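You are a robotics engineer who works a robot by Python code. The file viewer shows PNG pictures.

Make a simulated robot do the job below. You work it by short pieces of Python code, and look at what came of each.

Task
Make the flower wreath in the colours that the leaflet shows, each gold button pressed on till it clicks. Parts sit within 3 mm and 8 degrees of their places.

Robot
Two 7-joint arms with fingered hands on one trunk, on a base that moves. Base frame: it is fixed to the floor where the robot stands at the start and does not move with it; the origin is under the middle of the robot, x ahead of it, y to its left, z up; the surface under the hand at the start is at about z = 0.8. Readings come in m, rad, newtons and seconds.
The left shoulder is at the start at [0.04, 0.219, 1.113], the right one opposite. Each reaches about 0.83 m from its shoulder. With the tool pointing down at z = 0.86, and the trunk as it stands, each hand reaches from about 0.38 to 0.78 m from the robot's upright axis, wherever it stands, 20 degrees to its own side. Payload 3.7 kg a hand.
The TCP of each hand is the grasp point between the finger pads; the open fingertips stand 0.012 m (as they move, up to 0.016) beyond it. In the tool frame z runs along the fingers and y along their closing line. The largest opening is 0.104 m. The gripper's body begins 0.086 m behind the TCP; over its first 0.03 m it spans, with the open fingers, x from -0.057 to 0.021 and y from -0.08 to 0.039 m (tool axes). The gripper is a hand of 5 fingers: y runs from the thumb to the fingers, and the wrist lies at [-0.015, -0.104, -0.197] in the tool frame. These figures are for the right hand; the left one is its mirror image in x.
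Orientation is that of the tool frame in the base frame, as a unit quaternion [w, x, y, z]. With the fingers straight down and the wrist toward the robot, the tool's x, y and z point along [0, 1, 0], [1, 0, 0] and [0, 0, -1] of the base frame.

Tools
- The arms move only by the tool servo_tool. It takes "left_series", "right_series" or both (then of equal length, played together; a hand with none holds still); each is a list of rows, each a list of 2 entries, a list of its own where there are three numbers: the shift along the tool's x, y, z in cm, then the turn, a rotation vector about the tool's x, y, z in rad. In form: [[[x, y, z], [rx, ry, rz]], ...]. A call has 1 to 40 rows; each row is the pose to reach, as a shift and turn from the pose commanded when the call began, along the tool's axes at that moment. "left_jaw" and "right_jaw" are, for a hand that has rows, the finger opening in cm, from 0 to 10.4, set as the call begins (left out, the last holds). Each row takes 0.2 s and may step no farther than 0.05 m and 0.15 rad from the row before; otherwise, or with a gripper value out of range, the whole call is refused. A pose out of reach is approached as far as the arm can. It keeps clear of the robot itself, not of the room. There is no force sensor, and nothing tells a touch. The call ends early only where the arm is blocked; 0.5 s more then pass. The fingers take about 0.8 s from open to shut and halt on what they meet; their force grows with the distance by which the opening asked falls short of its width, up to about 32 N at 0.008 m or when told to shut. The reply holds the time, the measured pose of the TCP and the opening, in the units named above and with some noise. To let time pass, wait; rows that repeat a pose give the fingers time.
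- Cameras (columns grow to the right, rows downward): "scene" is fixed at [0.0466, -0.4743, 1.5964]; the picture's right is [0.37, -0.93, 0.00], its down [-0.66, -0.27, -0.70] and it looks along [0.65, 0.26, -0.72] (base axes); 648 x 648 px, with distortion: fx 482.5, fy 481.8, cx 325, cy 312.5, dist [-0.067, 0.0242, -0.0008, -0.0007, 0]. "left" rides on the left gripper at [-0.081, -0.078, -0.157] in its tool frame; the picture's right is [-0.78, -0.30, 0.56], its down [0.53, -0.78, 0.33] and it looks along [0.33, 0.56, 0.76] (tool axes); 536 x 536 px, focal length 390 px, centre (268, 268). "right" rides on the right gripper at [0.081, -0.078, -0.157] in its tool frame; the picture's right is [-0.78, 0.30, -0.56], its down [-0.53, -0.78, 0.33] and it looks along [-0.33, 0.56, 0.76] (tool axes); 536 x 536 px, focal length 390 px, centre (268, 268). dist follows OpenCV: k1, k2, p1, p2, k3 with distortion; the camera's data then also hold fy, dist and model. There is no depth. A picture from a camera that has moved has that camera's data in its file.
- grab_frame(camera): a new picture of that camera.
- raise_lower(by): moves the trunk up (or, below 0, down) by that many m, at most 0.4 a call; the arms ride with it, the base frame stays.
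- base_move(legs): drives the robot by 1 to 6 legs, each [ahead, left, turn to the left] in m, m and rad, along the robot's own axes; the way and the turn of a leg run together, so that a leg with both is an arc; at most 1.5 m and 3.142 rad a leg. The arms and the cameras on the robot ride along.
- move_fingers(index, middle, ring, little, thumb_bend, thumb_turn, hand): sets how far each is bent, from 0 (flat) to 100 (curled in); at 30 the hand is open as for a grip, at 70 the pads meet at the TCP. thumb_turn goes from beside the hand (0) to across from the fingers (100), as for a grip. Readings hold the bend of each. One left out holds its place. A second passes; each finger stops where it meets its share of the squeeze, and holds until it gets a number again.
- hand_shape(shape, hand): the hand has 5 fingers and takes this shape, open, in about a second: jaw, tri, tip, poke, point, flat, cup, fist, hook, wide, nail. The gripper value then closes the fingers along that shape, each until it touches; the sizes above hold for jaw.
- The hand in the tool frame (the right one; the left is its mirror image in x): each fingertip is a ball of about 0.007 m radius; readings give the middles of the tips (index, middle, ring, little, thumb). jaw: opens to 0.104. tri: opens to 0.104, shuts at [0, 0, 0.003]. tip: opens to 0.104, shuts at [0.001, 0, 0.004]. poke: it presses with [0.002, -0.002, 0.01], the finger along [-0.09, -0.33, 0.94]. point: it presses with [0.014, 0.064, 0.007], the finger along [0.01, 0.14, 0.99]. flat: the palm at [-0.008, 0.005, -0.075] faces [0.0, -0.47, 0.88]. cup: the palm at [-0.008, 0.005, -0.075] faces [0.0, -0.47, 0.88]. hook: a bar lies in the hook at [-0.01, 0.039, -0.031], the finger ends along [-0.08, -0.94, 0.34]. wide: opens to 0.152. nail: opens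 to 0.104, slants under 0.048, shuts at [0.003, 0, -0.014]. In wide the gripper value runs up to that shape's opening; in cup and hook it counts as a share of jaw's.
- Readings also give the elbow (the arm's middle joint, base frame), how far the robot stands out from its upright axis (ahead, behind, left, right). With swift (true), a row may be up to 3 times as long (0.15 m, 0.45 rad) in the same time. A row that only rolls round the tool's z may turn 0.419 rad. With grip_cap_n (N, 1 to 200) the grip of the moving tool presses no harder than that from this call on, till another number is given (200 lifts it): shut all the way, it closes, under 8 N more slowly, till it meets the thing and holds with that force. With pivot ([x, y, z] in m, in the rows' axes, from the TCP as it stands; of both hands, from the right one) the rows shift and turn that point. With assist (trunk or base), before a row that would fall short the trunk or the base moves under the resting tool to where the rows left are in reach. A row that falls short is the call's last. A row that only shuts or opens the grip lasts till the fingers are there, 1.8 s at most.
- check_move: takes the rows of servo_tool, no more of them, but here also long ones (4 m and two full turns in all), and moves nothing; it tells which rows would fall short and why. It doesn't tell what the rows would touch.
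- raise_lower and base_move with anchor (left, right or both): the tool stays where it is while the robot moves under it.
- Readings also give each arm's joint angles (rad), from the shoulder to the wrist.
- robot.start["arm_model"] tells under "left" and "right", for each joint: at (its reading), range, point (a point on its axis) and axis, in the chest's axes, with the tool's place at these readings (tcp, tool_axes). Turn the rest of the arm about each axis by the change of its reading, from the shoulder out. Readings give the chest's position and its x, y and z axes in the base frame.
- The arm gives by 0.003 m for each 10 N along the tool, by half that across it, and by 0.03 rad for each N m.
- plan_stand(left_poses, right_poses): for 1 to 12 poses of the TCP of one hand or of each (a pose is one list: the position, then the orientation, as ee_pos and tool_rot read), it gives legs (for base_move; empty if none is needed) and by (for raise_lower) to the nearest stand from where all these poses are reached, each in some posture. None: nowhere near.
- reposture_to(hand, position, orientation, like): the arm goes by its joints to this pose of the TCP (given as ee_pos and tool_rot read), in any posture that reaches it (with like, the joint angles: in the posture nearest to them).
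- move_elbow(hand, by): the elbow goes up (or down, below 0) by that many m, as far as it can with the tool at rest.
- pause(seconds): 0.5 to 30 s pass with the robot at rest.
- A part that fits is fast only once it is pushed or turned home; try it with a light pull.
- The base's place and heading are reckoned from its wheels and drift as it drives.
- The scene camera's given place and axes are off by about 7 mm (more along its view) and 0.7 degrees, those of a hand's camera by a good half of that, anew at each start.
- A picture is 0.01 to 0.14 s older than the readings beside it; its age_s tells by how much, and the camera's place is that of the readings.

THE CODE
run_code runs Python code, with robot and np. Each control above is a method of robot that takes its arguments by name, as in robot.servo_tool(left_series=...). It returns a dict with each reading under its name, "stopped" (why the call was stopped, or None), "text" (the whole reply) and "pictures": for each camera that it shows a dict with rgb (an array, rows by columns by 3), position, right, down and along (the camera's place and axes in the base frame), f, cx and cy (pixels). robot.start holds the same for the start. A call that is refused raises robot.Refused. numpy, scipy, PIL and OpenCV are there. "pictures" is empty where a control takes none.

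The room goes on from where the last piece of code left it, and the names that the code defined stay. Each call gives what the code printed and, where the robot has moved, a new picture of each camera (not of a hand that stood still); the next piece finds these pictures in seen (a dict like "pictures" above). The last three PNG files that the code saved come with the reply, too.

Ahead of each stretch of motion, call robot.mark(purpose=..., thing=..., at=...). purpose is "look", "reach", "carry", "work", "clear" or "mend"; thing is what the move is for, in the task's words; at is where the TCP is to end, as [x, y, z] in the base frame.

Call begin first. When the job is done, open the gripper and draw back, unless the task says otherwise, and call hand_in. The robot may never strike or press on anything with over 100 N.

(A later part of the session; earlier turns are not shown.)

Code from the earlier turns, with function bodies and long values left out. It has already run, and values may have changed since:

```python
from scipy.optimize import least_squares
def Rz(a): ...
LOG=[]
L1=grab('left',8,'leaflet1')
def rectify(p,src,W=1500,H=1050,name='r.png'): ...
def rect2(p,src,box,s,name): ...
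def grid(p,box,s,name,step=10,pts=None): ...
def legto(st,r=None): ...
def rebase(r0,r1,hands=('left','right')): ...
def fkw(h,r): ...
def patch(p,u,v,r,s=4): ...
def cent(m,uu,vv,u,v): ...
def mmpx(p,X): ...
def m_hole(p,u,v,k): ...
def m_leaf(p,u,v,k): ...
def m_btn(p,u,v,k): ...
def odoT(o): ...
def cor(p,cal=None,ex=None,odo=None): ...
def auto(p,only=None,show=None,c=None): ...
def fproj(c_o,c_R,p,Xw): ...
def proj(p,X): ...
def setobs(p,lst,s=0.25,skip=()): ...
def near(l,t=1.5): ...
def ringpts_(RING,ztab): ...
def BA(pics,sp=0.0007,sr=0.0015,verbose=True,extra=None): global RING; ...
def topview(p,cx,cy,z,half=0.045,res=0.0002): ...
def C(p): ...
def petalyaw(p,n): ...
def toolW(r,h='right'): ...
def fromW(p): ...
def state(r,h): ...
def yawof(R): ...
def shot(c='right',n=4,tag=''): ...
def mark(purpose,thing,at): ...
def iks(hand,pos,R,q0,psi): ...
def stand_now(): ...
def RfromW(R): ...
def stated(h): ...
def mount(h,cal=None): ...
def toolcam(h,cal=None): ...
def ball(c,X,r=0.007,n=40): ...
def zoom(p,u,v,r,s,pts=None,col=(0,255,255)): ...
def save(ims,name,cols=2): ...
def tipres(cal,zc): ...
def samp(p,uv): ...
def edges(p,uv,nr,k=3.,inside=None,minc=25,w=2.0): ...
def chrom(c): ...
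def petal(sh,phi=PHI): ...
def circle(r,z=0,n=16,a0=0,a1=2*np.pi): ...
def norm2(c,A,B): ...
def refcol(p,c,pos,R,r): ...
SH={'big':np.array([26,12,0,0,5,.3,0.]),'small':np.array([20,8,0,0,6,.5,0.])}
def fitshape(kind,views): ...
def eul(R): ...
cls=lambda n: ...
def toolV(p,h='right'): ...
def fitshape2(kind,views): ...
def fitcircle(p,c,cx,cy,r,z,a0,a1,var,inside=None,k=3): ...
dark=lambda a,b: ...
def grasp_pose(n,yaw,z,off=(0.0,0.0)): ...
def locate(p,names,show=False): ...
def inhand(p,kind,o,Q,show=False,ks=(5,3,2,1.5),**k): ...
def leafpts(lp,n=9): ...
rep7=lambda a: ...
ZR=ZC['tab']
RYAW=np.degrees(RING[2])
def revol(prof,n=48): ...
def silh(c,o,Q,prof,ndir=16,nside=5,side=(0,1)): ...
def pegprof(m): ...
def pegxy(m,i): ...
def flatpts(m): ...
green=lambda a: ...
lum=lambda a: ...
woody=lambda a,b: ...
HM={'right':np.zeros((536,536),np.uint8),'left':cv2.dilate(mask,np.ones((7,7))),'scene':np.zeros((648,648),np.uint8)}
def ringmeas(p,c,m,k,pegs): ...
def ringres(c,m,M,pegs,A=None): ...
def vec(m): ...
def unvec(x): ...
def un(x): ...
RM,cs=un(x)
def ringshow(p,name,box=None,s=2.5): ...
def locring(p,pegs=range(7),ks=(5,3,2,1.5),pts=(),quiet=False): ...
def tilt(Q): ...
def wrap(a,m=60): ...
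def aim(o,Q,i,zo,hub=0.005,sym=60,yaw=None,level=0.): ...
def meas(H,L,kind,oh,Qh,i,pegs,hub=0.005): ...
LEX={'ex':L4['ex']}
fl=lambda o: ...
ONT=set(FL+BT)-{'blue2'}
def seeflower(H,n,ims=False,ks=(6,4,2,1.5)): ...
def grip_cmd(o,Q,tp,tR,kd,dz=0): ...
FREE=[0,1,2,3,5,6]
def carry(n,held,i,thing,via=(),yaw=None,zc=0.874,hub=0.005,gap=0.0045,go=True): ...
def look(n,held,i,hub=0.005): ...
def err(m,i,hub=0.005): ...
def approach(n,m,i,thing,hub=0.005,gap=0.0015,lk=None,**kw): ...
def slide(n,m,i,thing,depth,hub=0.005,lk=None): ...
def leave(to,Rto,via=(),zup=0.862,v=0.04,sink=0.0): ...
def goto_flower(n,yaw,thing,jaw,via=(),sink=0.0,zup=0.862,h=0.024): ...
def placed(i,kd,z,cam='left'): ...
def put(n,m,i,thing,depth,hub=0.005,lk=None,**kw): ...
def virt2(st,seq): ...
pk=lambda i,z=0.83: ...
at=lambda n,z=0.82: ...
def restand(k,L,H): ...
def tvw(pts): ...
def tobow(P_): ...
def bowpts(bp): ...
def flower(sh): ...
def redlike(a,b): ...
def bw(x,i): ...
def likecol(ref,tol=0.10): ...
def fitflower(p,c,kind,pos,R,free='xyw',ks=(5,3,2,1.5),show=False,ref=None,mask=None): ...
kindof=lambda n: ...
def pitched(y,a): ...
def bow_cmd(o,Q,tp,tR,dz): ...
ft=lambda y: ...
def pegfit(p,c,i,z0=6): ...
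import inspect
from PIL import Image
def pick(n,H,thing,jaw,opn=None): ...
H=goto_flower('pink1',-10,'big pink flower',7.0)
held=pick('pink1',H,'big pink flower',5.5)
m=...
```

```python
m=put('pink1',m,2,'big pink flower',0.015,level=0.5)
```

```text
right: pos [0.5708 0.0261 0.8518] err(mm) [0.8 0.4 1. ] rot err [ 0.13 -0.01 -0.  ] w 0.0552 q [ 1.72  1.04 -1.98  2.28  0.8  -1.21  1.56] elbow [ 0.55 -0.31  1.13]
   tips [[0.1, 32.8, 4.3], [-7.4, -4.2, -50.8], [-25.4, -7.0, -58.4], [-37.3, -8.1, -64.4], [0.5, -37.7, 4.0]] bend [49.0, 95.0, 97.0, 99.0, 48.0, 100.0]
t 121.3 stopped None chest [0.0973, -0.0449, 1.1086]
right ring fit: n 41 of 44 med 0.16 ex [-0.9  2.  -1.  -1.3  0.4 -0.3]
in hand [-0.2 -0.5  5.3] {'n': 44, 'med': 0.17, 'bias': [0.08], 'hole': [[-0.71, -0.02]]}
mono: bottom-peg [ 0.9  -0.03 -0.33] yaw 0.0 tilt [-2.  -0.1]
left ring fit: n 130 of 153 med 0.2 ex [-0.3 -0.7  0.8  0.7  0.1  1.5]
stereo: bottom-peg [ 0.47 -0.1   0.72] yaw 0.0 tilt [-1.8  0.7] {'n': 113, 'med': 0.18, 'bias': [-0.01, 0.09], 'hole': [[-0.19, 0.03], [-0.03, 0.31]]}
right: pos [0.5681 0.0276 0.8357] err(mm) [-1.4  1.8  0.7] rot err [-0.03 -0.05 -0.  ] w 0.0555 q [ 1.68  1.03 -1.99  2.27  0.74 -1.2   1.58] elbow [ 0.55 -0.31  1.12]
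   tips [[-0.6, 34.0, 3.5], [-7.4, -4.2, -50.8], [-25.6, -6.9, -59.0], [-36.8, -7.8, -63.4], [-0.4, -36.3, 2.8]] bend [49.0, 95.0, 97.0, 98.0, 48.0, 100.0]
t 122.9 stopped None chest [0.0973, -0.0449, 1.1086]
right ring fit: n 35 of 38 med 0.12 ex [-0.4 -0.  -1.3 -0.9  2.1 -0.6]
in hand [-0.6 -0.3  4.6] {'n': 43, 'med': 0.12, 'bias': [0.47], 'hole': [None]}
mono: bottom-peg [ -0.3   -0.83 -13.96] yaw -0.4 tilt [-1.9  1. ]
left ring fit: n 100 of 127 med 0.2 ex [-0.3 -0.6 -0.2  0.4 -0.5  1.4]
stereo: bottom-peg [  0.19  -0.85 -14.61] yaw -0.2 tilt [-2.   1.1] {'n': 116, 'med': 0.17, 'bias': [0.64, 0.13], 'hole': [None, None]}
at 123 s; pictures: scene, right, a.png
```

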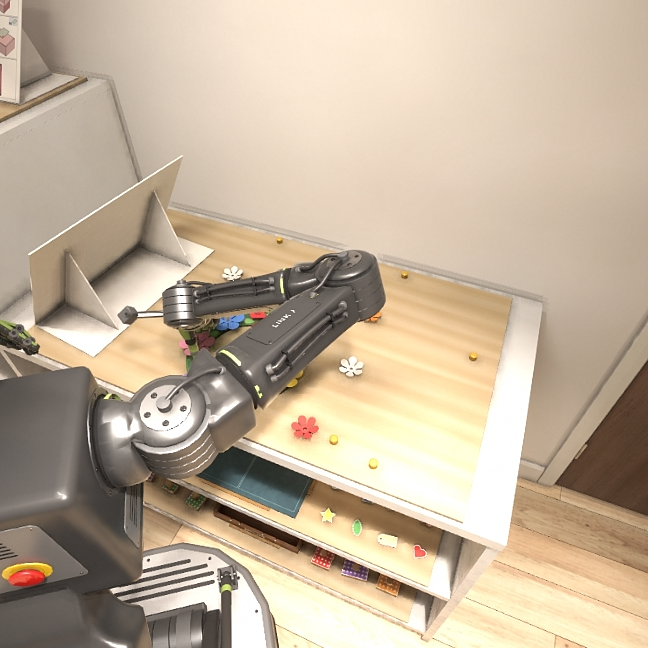

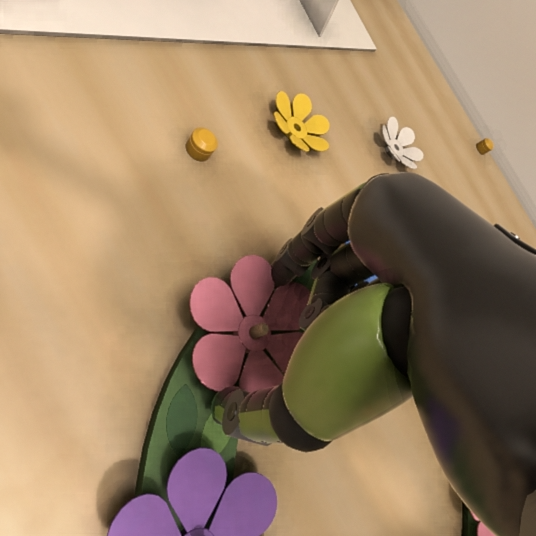

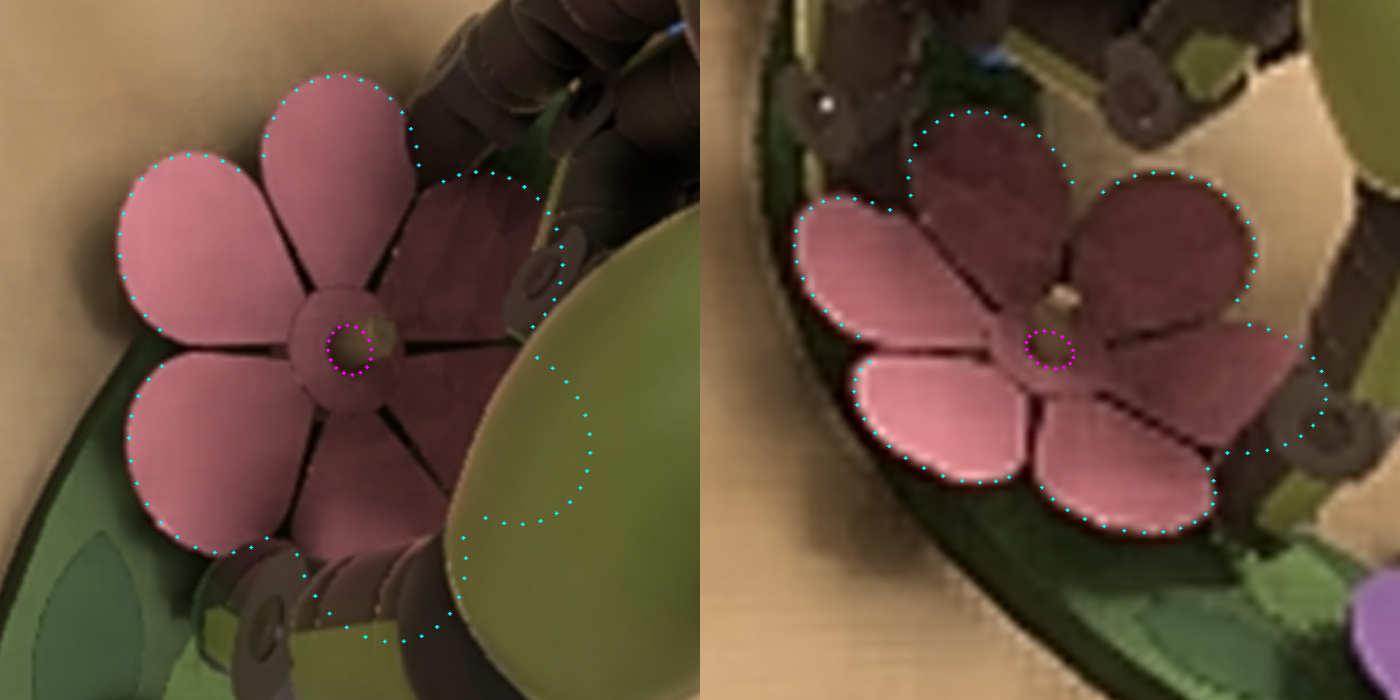

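```python
import os,glob
print(os.getcwd());print(sorted([(round(os.path.getmtime(f)),f) for f in glob.glob('*.png')]))
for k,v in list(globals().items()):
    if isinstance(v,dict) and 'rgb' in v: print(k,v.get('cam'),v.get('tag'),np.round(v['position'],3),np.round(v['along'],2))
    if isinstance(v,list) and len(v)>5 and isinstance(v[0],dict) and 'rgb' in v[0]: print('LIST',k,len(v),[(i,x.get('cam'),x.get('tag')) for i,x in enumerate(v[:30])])
```

```text
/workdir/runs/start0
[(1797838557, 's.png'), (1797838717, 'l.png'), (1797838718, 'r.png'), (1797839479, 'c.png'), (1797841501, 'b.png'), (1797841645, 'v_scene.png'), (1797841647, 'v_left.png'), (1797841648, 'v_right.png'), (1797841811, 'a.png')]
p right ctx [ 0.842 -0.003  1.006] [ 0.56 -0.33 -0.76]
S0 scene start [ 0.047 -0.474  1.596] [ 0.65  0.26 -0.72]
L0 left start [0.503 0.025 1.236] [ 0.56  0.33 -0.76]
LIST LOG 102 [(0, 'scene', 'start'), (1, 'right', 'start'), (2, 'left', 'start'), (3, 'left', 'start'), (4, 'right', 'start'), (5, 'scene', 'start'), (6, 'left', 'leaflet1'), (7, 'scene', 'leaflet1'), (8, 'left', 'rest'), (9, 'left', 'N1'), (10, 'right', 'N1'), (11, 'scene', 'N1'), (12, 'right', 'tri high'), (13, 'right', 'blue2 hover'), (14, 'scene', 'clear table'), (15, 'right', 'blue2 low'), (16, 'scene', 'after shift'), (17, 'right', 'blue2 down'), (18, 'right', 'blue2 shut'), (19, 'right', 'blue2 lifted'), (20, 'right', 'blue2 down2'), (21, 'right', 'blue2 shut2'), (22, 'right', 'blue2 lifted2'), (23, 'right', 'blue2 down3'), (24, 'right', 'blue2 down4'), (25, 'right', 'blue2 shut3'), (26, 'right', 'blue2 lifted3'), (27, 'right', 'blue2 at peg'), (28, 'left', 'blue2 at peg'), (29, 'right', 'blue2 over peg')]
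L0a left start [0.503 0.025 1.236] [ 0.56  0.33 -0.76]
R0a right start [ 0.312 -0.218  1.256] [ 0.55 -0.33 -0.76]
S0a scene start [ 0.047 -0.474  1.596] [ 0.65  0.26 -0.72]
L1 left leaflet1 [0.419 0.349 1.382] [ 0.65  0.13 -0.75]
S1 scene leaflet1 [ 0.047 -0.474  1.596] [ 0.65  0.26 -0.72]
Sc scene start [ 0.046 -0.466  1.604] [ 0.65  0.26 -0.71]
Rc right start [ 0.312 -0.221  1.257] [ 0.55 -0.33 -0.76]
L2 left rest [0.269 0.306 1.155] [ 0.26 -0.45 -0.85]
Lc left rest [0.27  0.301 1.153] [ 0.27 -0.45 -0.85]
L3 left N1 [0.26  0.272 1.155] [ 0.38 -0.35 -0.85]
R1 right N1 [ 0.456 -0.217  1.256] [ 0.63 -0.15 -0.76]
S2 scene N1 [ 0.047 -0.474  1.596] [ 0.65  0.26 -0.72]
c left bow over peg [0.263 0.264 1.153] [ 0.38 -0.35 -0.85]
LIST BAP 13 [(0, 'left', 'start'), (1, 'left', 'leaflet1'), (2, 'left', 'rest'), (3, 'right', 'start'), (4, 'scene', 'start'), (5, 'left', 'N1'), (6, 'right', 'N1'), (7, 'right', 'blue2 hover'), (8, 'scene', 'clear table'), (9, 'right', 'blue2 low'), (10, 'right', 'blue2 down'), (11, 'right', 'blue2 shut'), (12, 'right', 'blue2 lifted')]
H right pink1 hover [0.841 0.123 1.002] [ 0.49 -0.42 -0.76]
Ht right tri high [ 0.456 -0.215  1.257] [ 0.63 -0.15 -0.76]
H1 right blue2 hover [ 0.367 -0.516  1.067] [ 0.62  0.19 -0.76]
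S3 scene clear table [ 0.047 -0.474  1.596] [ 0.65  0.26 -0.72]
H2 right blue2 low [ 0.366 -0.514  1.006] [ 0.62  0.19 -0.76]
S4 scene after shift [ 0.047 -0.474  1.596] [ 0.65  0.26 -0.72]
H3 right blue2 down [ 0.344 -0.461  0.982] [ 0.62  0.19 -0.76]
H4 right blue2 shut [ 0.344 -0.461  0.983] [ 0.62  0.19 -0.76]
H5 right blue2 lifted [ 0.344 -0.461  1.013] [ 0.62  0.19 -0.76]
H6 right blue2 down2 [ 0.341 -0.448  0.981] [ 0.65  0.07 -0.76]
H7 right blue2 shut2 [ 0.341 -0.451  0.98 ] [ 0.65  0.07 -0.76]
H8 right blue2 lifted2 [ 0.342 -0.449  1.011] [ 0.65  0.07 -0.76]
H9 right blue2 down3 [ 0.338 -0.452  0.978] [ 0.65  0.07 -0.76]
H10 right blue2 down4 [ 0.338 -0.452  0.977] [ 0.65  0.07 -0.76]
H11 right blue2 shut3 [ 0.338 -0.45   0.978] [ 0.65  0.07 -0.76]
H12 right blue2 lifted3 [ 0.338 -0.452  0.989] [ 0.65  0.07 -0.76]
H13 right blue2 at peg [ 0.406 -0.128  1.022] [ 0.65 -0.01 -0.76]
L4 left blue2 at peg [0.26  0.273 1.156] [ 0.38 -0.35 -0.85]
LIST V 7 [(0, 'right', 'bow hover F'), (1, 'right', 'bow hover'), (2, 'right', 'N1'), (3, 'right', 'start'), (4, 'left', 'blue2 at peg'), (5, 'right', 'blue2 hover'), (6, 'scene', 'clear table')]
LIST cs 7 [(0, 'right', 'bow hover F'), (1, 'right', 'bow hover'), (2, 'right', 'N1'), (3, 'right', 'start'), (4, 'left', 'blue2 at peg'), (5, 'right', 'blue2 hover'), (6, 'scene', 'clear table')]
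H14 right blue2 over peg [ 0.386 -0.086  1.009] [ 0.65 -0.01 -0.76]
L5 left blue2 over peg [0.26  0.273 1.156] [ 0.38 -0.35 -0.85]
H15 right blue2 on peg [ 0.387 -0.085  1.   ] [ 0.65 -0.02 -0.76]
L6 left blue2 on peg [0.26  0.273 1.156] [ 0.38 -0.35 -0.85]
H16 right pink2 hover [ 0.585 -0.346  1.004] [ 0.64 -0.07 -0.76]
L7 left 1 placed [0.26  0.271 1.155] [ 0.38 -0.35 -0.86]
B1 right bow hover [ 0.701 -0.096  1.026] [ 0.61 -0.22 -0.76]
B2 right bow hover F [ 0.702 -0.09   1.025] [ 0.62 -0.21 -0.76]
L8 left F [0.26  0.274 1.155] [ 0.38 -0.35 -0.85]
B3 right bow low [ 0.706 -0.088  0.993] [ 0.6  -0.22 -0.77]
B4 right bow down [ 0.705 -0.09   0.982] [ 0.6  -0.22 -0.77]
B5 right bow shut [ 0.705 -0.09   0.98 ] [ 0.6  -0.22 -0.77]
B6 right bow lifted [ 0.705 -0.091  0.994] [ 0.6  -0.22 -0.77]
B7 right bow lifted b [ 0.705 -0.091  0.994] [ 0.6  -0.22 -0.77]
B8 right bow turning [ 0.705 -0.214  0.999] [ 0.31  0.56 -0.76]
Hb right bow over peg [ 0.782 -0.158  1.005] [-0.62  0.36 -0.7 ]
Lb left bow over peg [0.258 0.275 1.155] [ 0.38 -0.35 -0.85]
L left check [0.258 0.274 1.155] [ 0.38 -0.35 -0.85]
at 123 s; pictures: none, as the robot has not moved
```

```python
im=np.clip(L1['rgb'],0,255).astype(np.uint8)
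Image.fromarray(im).resize((1340,1340),Image.LANCZOS).save('a.png')
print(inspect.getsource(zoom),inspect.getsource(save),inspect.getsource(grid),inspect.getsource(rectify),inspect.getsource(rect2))
```

```text
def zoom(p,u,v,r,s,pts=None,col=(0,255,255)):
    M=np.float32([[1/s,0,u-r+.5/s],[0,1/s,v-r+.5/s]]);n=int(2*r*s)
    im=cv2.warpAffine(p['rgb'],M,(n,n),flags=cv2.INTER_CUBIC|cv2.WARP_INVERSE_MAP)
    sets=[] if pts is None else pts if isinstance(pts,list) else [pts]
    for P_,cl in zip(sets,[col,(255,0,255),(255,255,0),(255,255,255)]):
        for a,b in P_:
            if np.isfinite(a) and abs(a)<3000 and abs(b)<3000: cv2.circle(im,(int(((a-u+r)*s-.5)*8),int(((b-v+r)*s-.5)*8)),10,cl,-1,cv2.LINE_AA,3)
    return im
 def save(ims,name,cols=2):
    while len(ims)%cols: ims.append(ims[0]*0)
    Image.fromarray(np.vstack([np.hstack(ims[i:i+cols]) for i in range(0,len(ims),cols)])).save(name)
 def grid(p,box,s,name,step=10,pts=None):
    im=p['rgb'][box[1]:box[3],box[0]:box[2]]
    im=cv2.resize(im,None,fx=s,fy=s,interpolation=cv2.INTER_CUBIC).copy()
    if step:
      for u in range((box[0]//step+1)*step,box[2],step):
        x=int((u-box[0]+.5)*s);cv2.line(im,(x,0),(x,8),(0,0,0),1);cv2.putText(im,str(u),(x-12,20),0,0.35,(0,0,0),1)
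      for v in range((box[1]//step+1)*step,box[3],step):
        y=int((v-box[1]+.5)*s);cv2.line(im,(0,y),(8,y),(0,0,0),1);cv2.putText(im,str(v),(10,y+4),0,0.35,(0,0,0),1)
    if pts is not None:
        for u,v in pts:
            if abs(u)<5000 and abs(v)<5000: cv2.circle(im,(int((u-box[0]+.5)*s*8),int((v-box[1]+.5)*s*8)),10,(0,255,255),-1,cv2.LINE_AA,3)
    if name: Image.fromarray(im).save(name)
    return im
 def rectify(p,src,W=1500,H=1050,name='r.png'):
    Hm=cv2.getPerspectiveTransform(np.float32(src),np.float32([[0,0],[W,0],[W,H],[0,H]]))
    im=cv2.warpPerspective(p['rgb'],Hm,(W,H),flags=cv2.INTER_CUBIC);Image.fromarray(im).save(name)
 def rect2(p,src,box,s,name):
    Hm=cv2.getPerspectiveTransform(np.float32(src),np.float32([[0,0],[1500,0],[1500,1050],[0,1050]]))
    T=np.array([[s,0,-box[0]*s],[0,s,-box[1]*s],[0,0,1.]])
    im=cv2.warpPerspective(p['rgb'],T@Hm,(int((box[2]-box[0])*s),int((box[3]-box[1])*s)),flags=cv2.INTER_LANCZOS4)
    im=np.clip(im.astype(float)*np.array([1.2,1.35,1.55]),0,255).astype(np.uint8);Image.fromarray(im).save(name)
at 123 s; pictures: a.png
```

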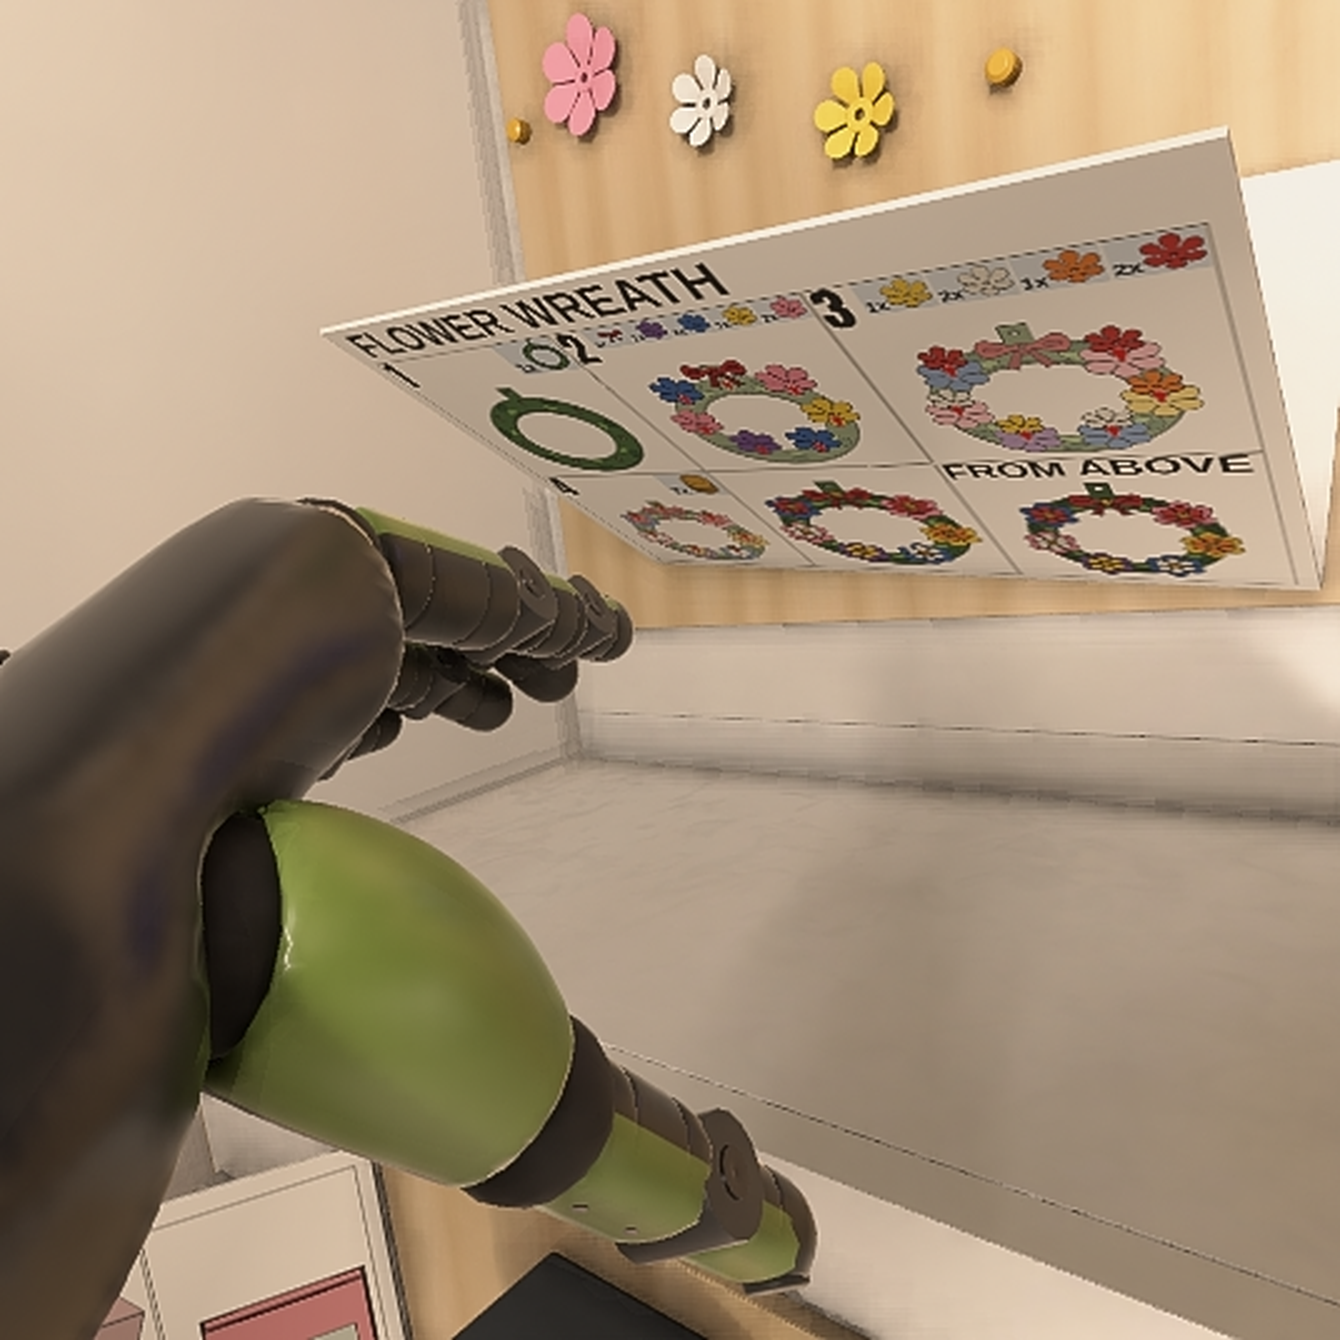

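```python
src=np.array([[322,332],[1226,134],[1316,589],[668,563]])/2.5-0.3
rect2(L1,src,(980,120,1480,1030),1.6,'a.png')
rect2(L1,src,(20,120,1000,1030),1.3,'b.png')
```

```text
at 123 s; pictures: a.png, b.png
```

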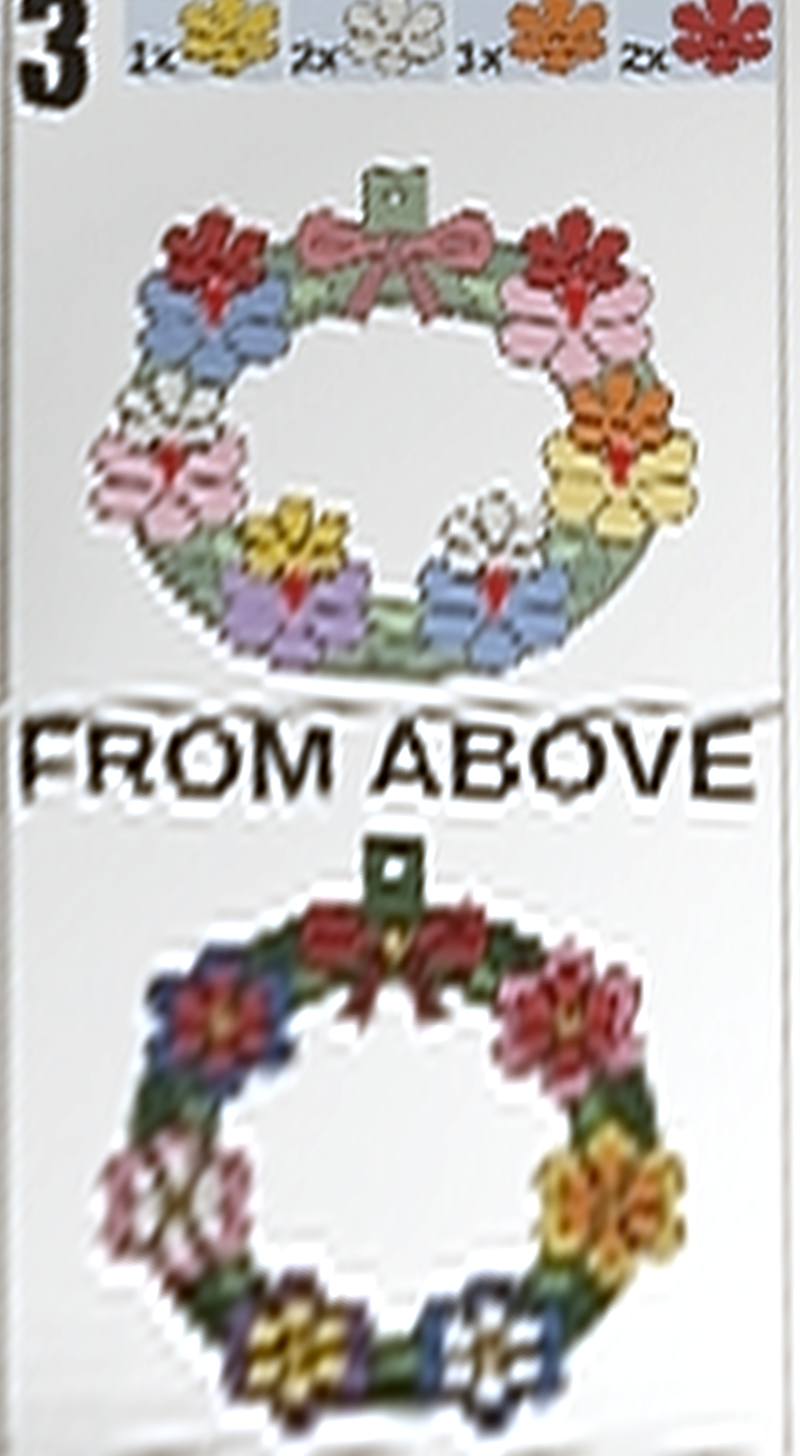

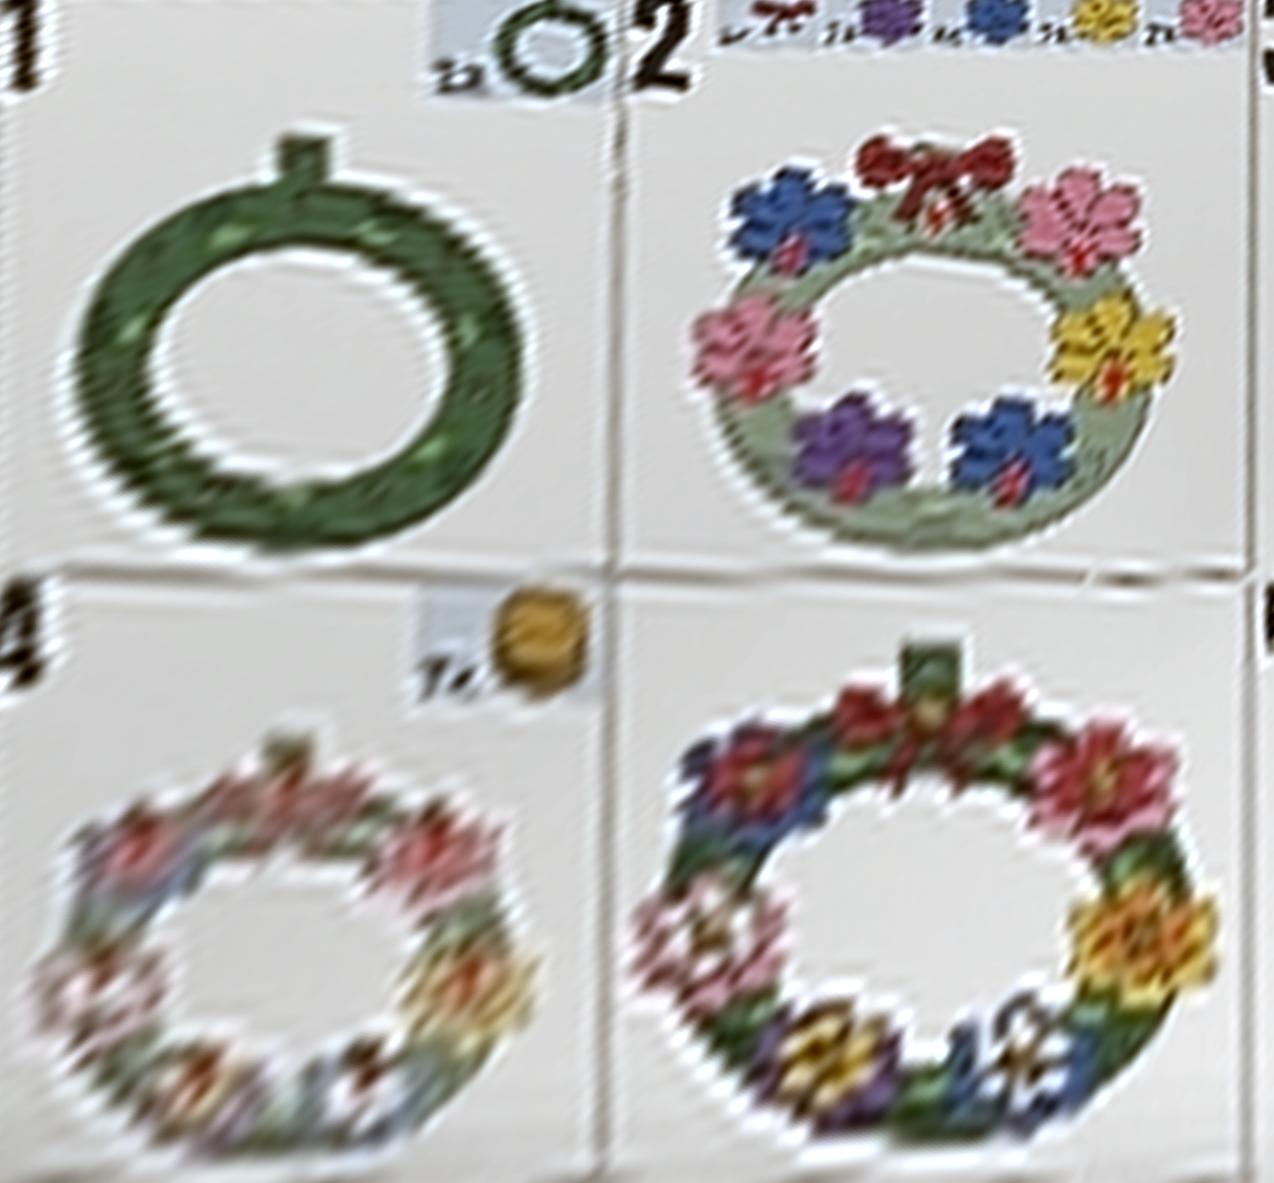

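```python
FREE.remove(2)
H=goto_flower('white1',43,'small white flower',7.0)
placed(2,'big',0.005)
ims=[];print(seeflower(H,'white1',ims)[0]);save(ims,'a.png',1)
```

```text
11 yaw 43.5 every row is in reach
right: pos [0.8049 0.0787 0.8475] err(mm) [-0.6  1.   2.2] rot err [ 0.21 -0.09 -0.03] w 0.0753 q [ 1.63  0.78 -1.92  1.2   1.49 -0.68  0.38] elbow [ 0.57 -0.23  1.12]
   tips [[-1.1, 41.8, 4.5], [-8.8, -5.0, -47.2], [-25.3, -7.9, -55.9], [-35.6, -7.4, -61.6], [-1.1, -43.3, 3.0]] bend [42.0, 93.0, 95.0, 96.0, 42.0, 100.0]
t 126.2 stopped None chest [0.097, -0.0436, 1.1097]
peg 2 big z 6.1 yaw 0.0 tilt [0.1 0.2] {'n': 77, 'med': 0.16, 'bias': [0.25], 'hole': [None]}
white1 moved [-0.2  0.3  0. ] yaw 13.2 free fit dz -1.3 tilt [-0.4 -0.3] {'n': 89, 'med': 0.12, 'bias': [0.38], 'hole': [[0.07, -0.12]]}
True
at 126 s; pictures: scene, right, a.png
```

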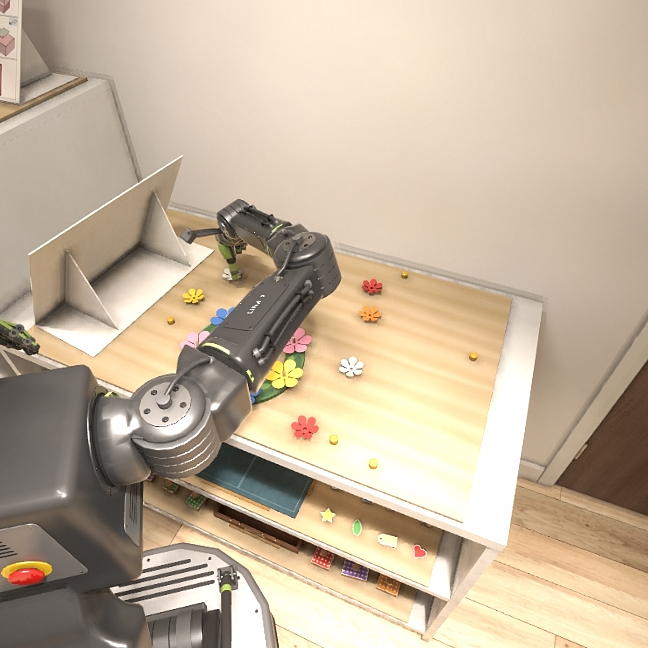

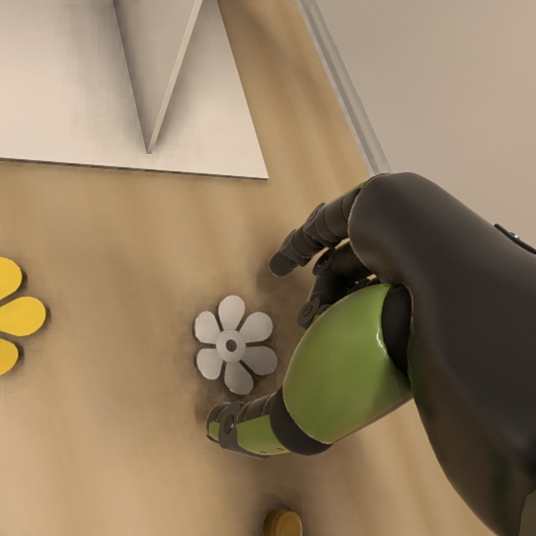

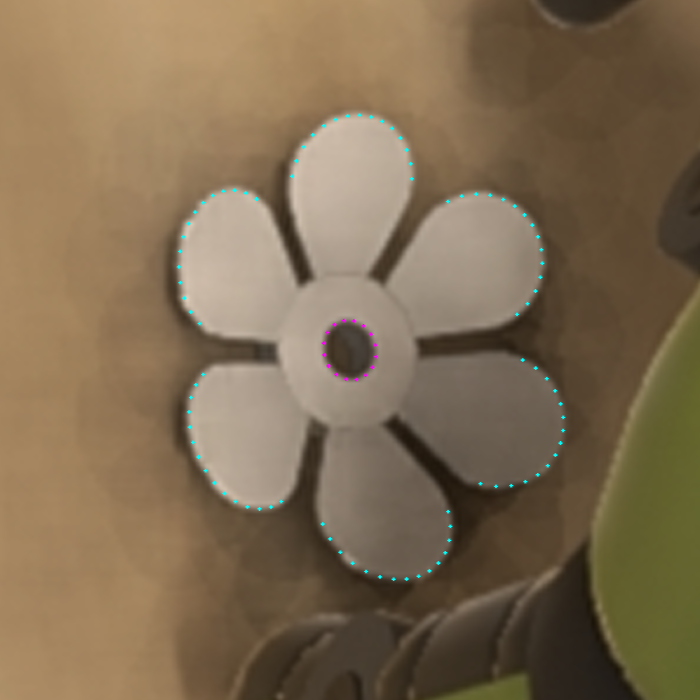

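```python
L=shot('left',8,'step2 done');L['ex']=LEX['ex'].copy();locring(L,[],ks=(3,2,1.5))
c=C(L);PL={};ims=[]
for i in range(1,7):
    o,Q,info=fitflower(L,c,'big',np.r_[pegxy(RM,i)[:2],ZR+0.005],Rz(RYAW),'xyw',ks=(4,3,2,1.5),mask='nohole')
    o2,Q2,info2=fitflower(L,c,'big',o,Q,'xyzwt',ks=(2,1.5),mask='nohole')
    print(i,((o-pegxy(RM,i))*1000).round(2),wrap(eul(Q)[0]-RYAW).round(1),info['n'],info['med'],((o2-pegxy(RM,i))*1000).round(2),tilt(Q2));PL[i]=[('big',o,Q)]
    W,N,K=silh(c,pegxy(RM,i),np.eye(3),pegprof(RM));uv=proj(c,pegxy(RM,i)+W@revol(pegprof(RM)))
    ims.append(zoom(L,*proj(c,o)[0],20,12,[uv]))
save(ims,'a.png',3)
```

```text
left ring fit: n 163 of 191 med 0.21 ex [-0.5 -0.5 -0.2  1.  -0.8  2.3]
1 [ 1.61 -0.9   5.  ] 1.7 87 0.1 [0.15 0.01 6.25] [-0.1  0.4]
2 [ 1.33 -0.39  5.  ] 0.2 86 0.1 [ 1.83 -0.69  4.55] [-0.5  0. ]
3 [ 0.59 -0.8   5.  ] -1.1 88 0.08 [ 1.21 -1.59  4.14] [-0.2  0.1]
4 [ 0.91 -1.22  5.  ] -0.6 90 0.11 [ 0.42 -0.4   5.75] [-0.3  0.2]
5 [ 1.15 -0.99  5.  ] -0.2 90 0.09 [-0.64  1.69  7.03] [-0.3  0.3]
6 [ 0.79 -1.42  5.  ] -0.1 87 0.11 [ 3.48 -4.31  2.86] [-0.3  0.5]
at 126 s; pictures: a.png
```

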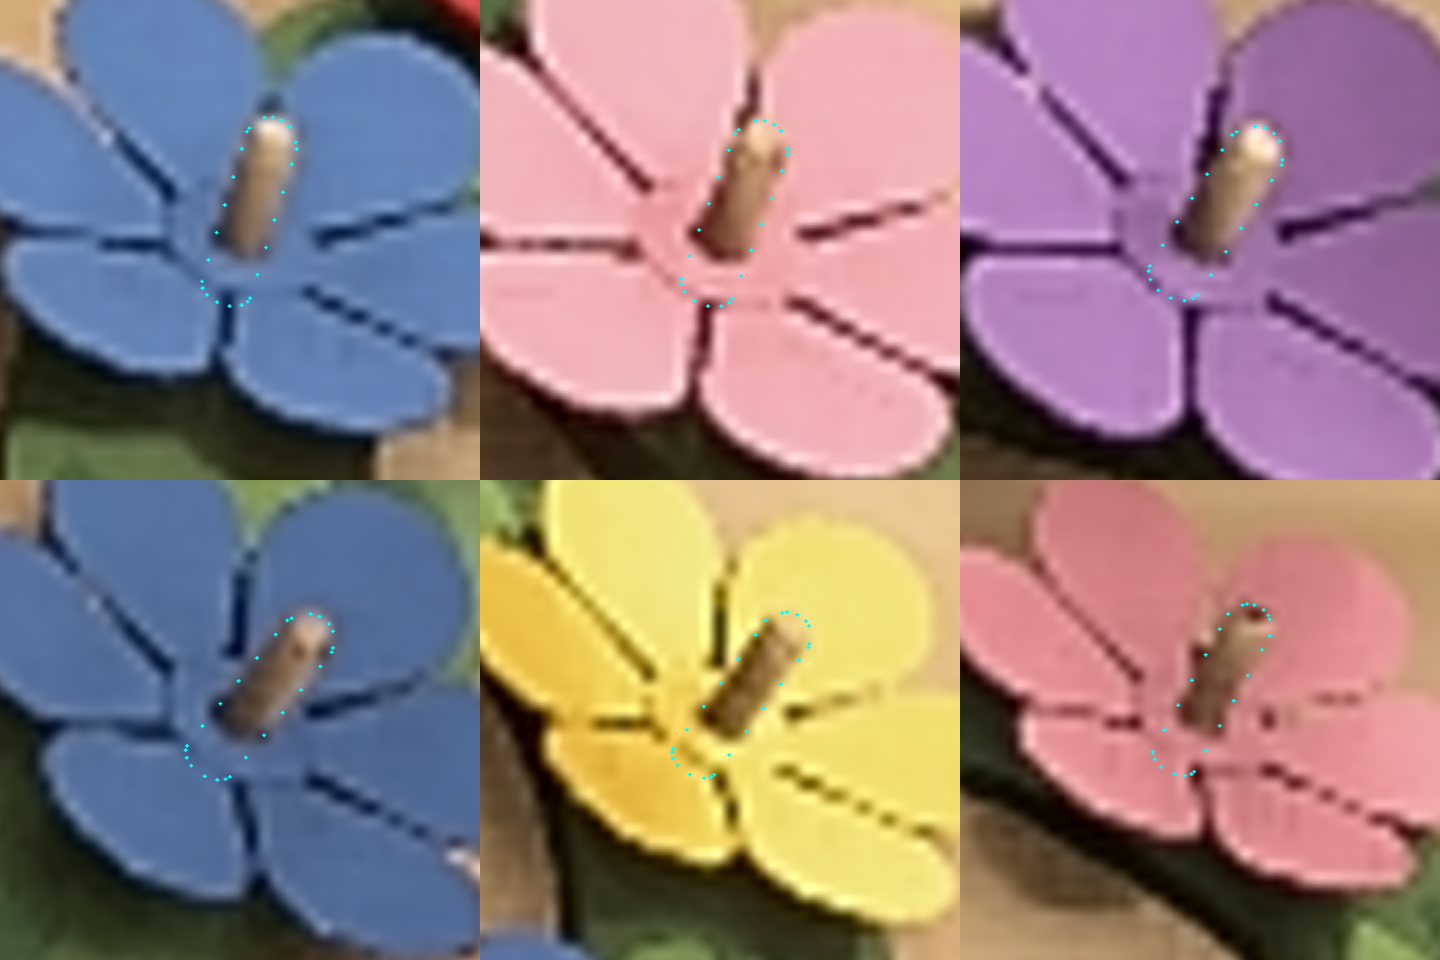

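```python
cand=[(j,p) for j,p in enumerate(LOG) if p['cam']=='right' and 'ex' in p and 'over peg' in p['tag']]
print([(j,p['tag']) for j,p in cand])
order={'blue2':[],'pink2':[4],'yellowB':[4,6],'purple':[4,6,5],'bow':[3,4,5,6],'blue1':[3,4,5,6],'pink1':[1,3,4,5,6]}
for j,p in cand:
    c_=C(p)
    for i in order[p['tag'].split()[0]]:
        o=np.r_[pegxy(RM,i)[:2],ZR+0.006];u,v=proj(c_,o)[0]
        if 20<u<516 and 20<v<516 and HM['right'][int(v),int(u)]==0:
            o2,Q2,info=fitflower([p,L],[c_,c],'big',o,PL[i][0][2],'xyzw',ks=(3,2,1.5),mask='nohole')
            print(j,p['tag'],i,((o2-pegxy(RM,i))*1000).round(2),info['n'],info['med'],info['bias'])
```

```text
[(29, 'blue2 over peg'), (37, 'pink2 over peg'), (39, 'pink2 over peg'), (41, 'pink2 over peg'), (47, 'yellowB over peg'), (49, 'yellowB over peg'), (51, 'yellowB over peg'), (57, 'purple over peg'), (59, 'purple over peg'), (61, 'purple over peg'), (73, 'bow over peg'), (75, 'bow over peg'), (77, 'bow over peg'), (86, 'blue1 over peg'), (88, 'blue1 over peg'), (90, 'blue1 over peg'), (96, 'pink1 over peg'), (98, 'pink1 over peg'), (100, 'pink1 over peg')]
47 yellowB over peg 4 [ 0.16 -0.15  5.96] 145 0.09 [0.29, 0.14]
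49 yellowB over peg 4 [ 0.17 -0.17  5.94] 144 0.11 [0.26, 0.13]
51 yellowB over peg 4 [ 0.2  -0.19  5.93] 143 0.1 [0.25, 0.13]
57 purple over peg 4 [ 0.38 -0.5   5.65] 127 0.11 [0.23, 0.14]
57 purple over peg 5 [-0.19  0.74  6.24] 124 0.09 [0.29, 0.15]
59 purple over peg 4 [ 0.37 -0.45  5.68] 126 0.1 [0.26, 0.15]
59 purple over peg 5 [0.03 0.5  6.05] 127 0.11 [0.3, 0.16]
61 purple over peg 4 [ 0.25 -0.29  5.83] 127 0.1 [0.31, 0.14]
73 bow over peg 3 [-0.07 -0.3   5.79] 156 0.14 [0.2, 0.15]
73 bow over peg 4 [ 0.22 -0.44  5.83] 167 0.13 [0.12, 0.15]
73 bow over peg 5 [0.2  0.11 5.94] 161 0.13 [0.21, 0.18]
73 bow over peg 6 [-0.35 -0.45  5.86] 165 0.15 [0.22, 0.18]
75 bow over peg 3 [-0.09 -0.2   5.85] 157 0.11 [0.18, 0.15]
75 bow over peg 4 [ 0.2  -0.35  5.88] 166 0.12 [0.15, 0.14]
75 bow over peg 5 [0.19 0.15 5.96] 166 0.12 [0.24, 0.18]
75 bow over peg 6 [-0.34 -0.33  5.9 ] 163 0.14 [0.26, 0.17]
77 bow over peg 3 [-0.15 -0.23  5.89] 163 0.13 [0.18, 0.15]
77 bow over peg 4 [ 0.13 -0.42  5.92] 168 0.13 [0.13, 0.15]
77 bow over peg 5 [0.16 0.09 5.96] 165 0.14 [0.17, 0.18]
77 bow over peg 6 [-0.4  -0.46  5.88] 160 0.15 [0.23, 0.19]
at 126 s; pictures: none, as the robot has not moved
```

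```python
for i in range(1,7):
    o,Q,info=fitflower(L,c,'big',np.r_[pegxy(RM,i)[:2],ZR+0.0059],PL[i][0][2],'xyw',ks=(2,1.5),mask='nohole');PL[i]=[('big',o,Q)]
    print(i,((o-pegxy(RM,i))*1000).round(2))
o,Q,info=fitflower(L,c,'bow',np.r_[pegxy(RM,0)[:2],ZR+0.0118],Rz(RYAW),'zwt',ks=(3,2,1.5),mask='nohole');print('bow',((o-pegxy(RM,0))*1000).round(2),eul(Q),info);BOWP=(o,Q)
STUB={i:6. for i in range(1,7)};STUB[0]=12.
def stubprof(z0): return [(RM['pr'],z0+0.5),(RM['pr'],RM['ph']-1.5),(RM['pr']-RM['pc'],RM['ph'])]
def iswood(a):
    g=a[...,1]+2;return (a[...,0]/g>1.1)&(a[...,0]/g<1.6)&(a[...,2]/g>.5)&(a[...,2]/g<.92)
def woody2(a,b): return iswood(a)*(np.linalg.norm(chrom(a)-chrom(b),axis=-1)>0.06)
def vis(p,uv):
    ui=np.clip(np.nan_to_num(uv),0,p['rgb'].shape[0]-1).astype(int);return HM[p['cam']][ui[:,1],ui[:,0]]==0
def locw(p,skip=(),ks=(5,3,2,1.5),quiet=False,show=False,prior=0.2):
    """camera pose from ring, placed flowers and peg stubs"""
    x=np.r_[p.get('ex',np.zeros(6))*1000,0.15];A=flatpts(RM)[0]
    for k in ks:
        c=cor(p,ex=x[:6]/1000);M=ringmeas(p,c,RM,k,[]);X=[A];U=[M[0][0]];N=[M[0][1]];W=[M[0][2]];B=[np.zeros(len(A))]
        for i,l in PL.items():
            for kd,o,Q in l:
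                u,v=proj(c,o)[0]
                if not(-40<u<576 and -40<v<576): continue
                a,b=flower(SH[kd]);a=o+a@Q.T;uv,nr=norm2(c,a,o+b@Q.T)
                t=np.radians(np.arange(6)*60);rr,zz=(.031,.0048) if kd=='big' else (.019,.0045);s=proj(c,o+np.c_[rr*np.cos(t),rr*np.sin(t),np.full(6,zz)]@Q.T)
                s=s[vis(p,s)&(s>2).all(1)&(s<533).all(1)]
                if len(s)==0: continue
                off,w=edges(p,uv,nr,k,likecol(np.median(samp(p,s[None])[0],0)),w=1.5,minc=18)
                X.append(a);U.append(uv+off[:,None]*nr);N.append(nr);W.append(w*vis(p,uv)*0.7);B.append(np.ones(len(a)))
        for i,z0 in STUB.items():
            if i in skip or k>2: continue
            o=pegxy(RM,i);pr=stubprof(z0);Wt,nr,K=silh(c,o,np.eye(3),pr);a=(o+Wt@revol(pr))[K>=0];nr=nr[K>=0];uv=proj(c,a)
            off,w=edges(p,uv,nr,k,woody2,minc=20,w=1.5);X.append(a);U.append(uv+off[:,None]*nr);N.append(nr);W.append(w*vis(p,uv));B.append(np.zeros(len(a)))
        X,U,N,W,B=[np.concatenate(t) for t in(X,U,N,W,B)];g=W>0;X,U,N,W,B=X[g],U[g],N[g],W[g],B[g]
        f=lambda x:np.r_[(((proj(cor(p,ex=x[:6]/1000),X)-U)*N).sum(1)+B*x[6])*W,x[:6]/[1,1,1,2,2,2]*prior,(x[6]-.15)*2]
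        s=least_squares(f,x,loss='cauchy',f_scale=1 if k>2 else .3,max_nfev=15);x=s.x
    p['ex']=x[:6]/1000;e=s.fun[:-7]/W
    if not quiet: print(p['cam'],'wreath fit: n',(np.abs(e)<.5).sum(),'of',len(e),'med',np.median(np.abs(e)).round(2),'ex',x.round(1))
    if show is not False:
        uv=proj(C(p),X);show.append(zoom(p,268,268,268,2,[uv[np.abs(e)<.5],uv[np.abs(e)>=.5]]))
ims=[];locw(L,ks=(2,1.5),show=ims)
t=dict(LOG[100]);t.pop('ex');sv=PL.pop(2);locw(t,skip=[2],show=ims);PL[2]=sv;print(LOG[100]['ex']*1000)
save(ims,'a.png')
```

```text
1 [ 0.52 -0.19  5.9 ]
2 [0.48 0.25 5.9 ]
3 [-0.04 -0.    5.9 ]
4 [ 0.28 -0.15  5.9 ]
5 [0.32 0.25 5.9 ]
6 [-0.29 -0.24  5.9 ]
bow [ 0.    0.   14.44] [-7.6  8.2 -2.5] {'n': 22, 'med': 0.46, 'bias': [1.16], 'hole': [None]}
left wreath fit: n 769 of 850 med 0.14 ex [-0.2 -0.5 -0.5  0.6 -1.3  2.   0.2]
right wreath fit: n 65 of 70 med 0.12 ex [-0.7 -0.1 -0.9 -1.1  3.3 -1.1  0.1]
[-0.3977 -0.0418 -1.2508 -0.8596  2.1385 -0.6146]
at 126 s; pictures: none, as the robot has not moved
```

```python
c=C(L);ims=[]
o,Q,info=fitflower(L,c,'bow',np.r_[pegxy(RM,0)[:2],ZR+0.0118],Rz(RYAW),'zw',ks=(2,1.5),mask='nohole',show=ims);print('bow',((o-pegxy(RM,0))*1000).round(2),eul(Q),info)
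ims.append(zoom(L,360,110,100,3.5));save(ims,'b.png')
```

```text
bow [ 0.    0.   13.76] [-5.7  0.   0. ] {'n': 20, 'med': 0.77, 'bias': [-0.23], 'hole': [None]}
at 126 s; pictures: b.png
```

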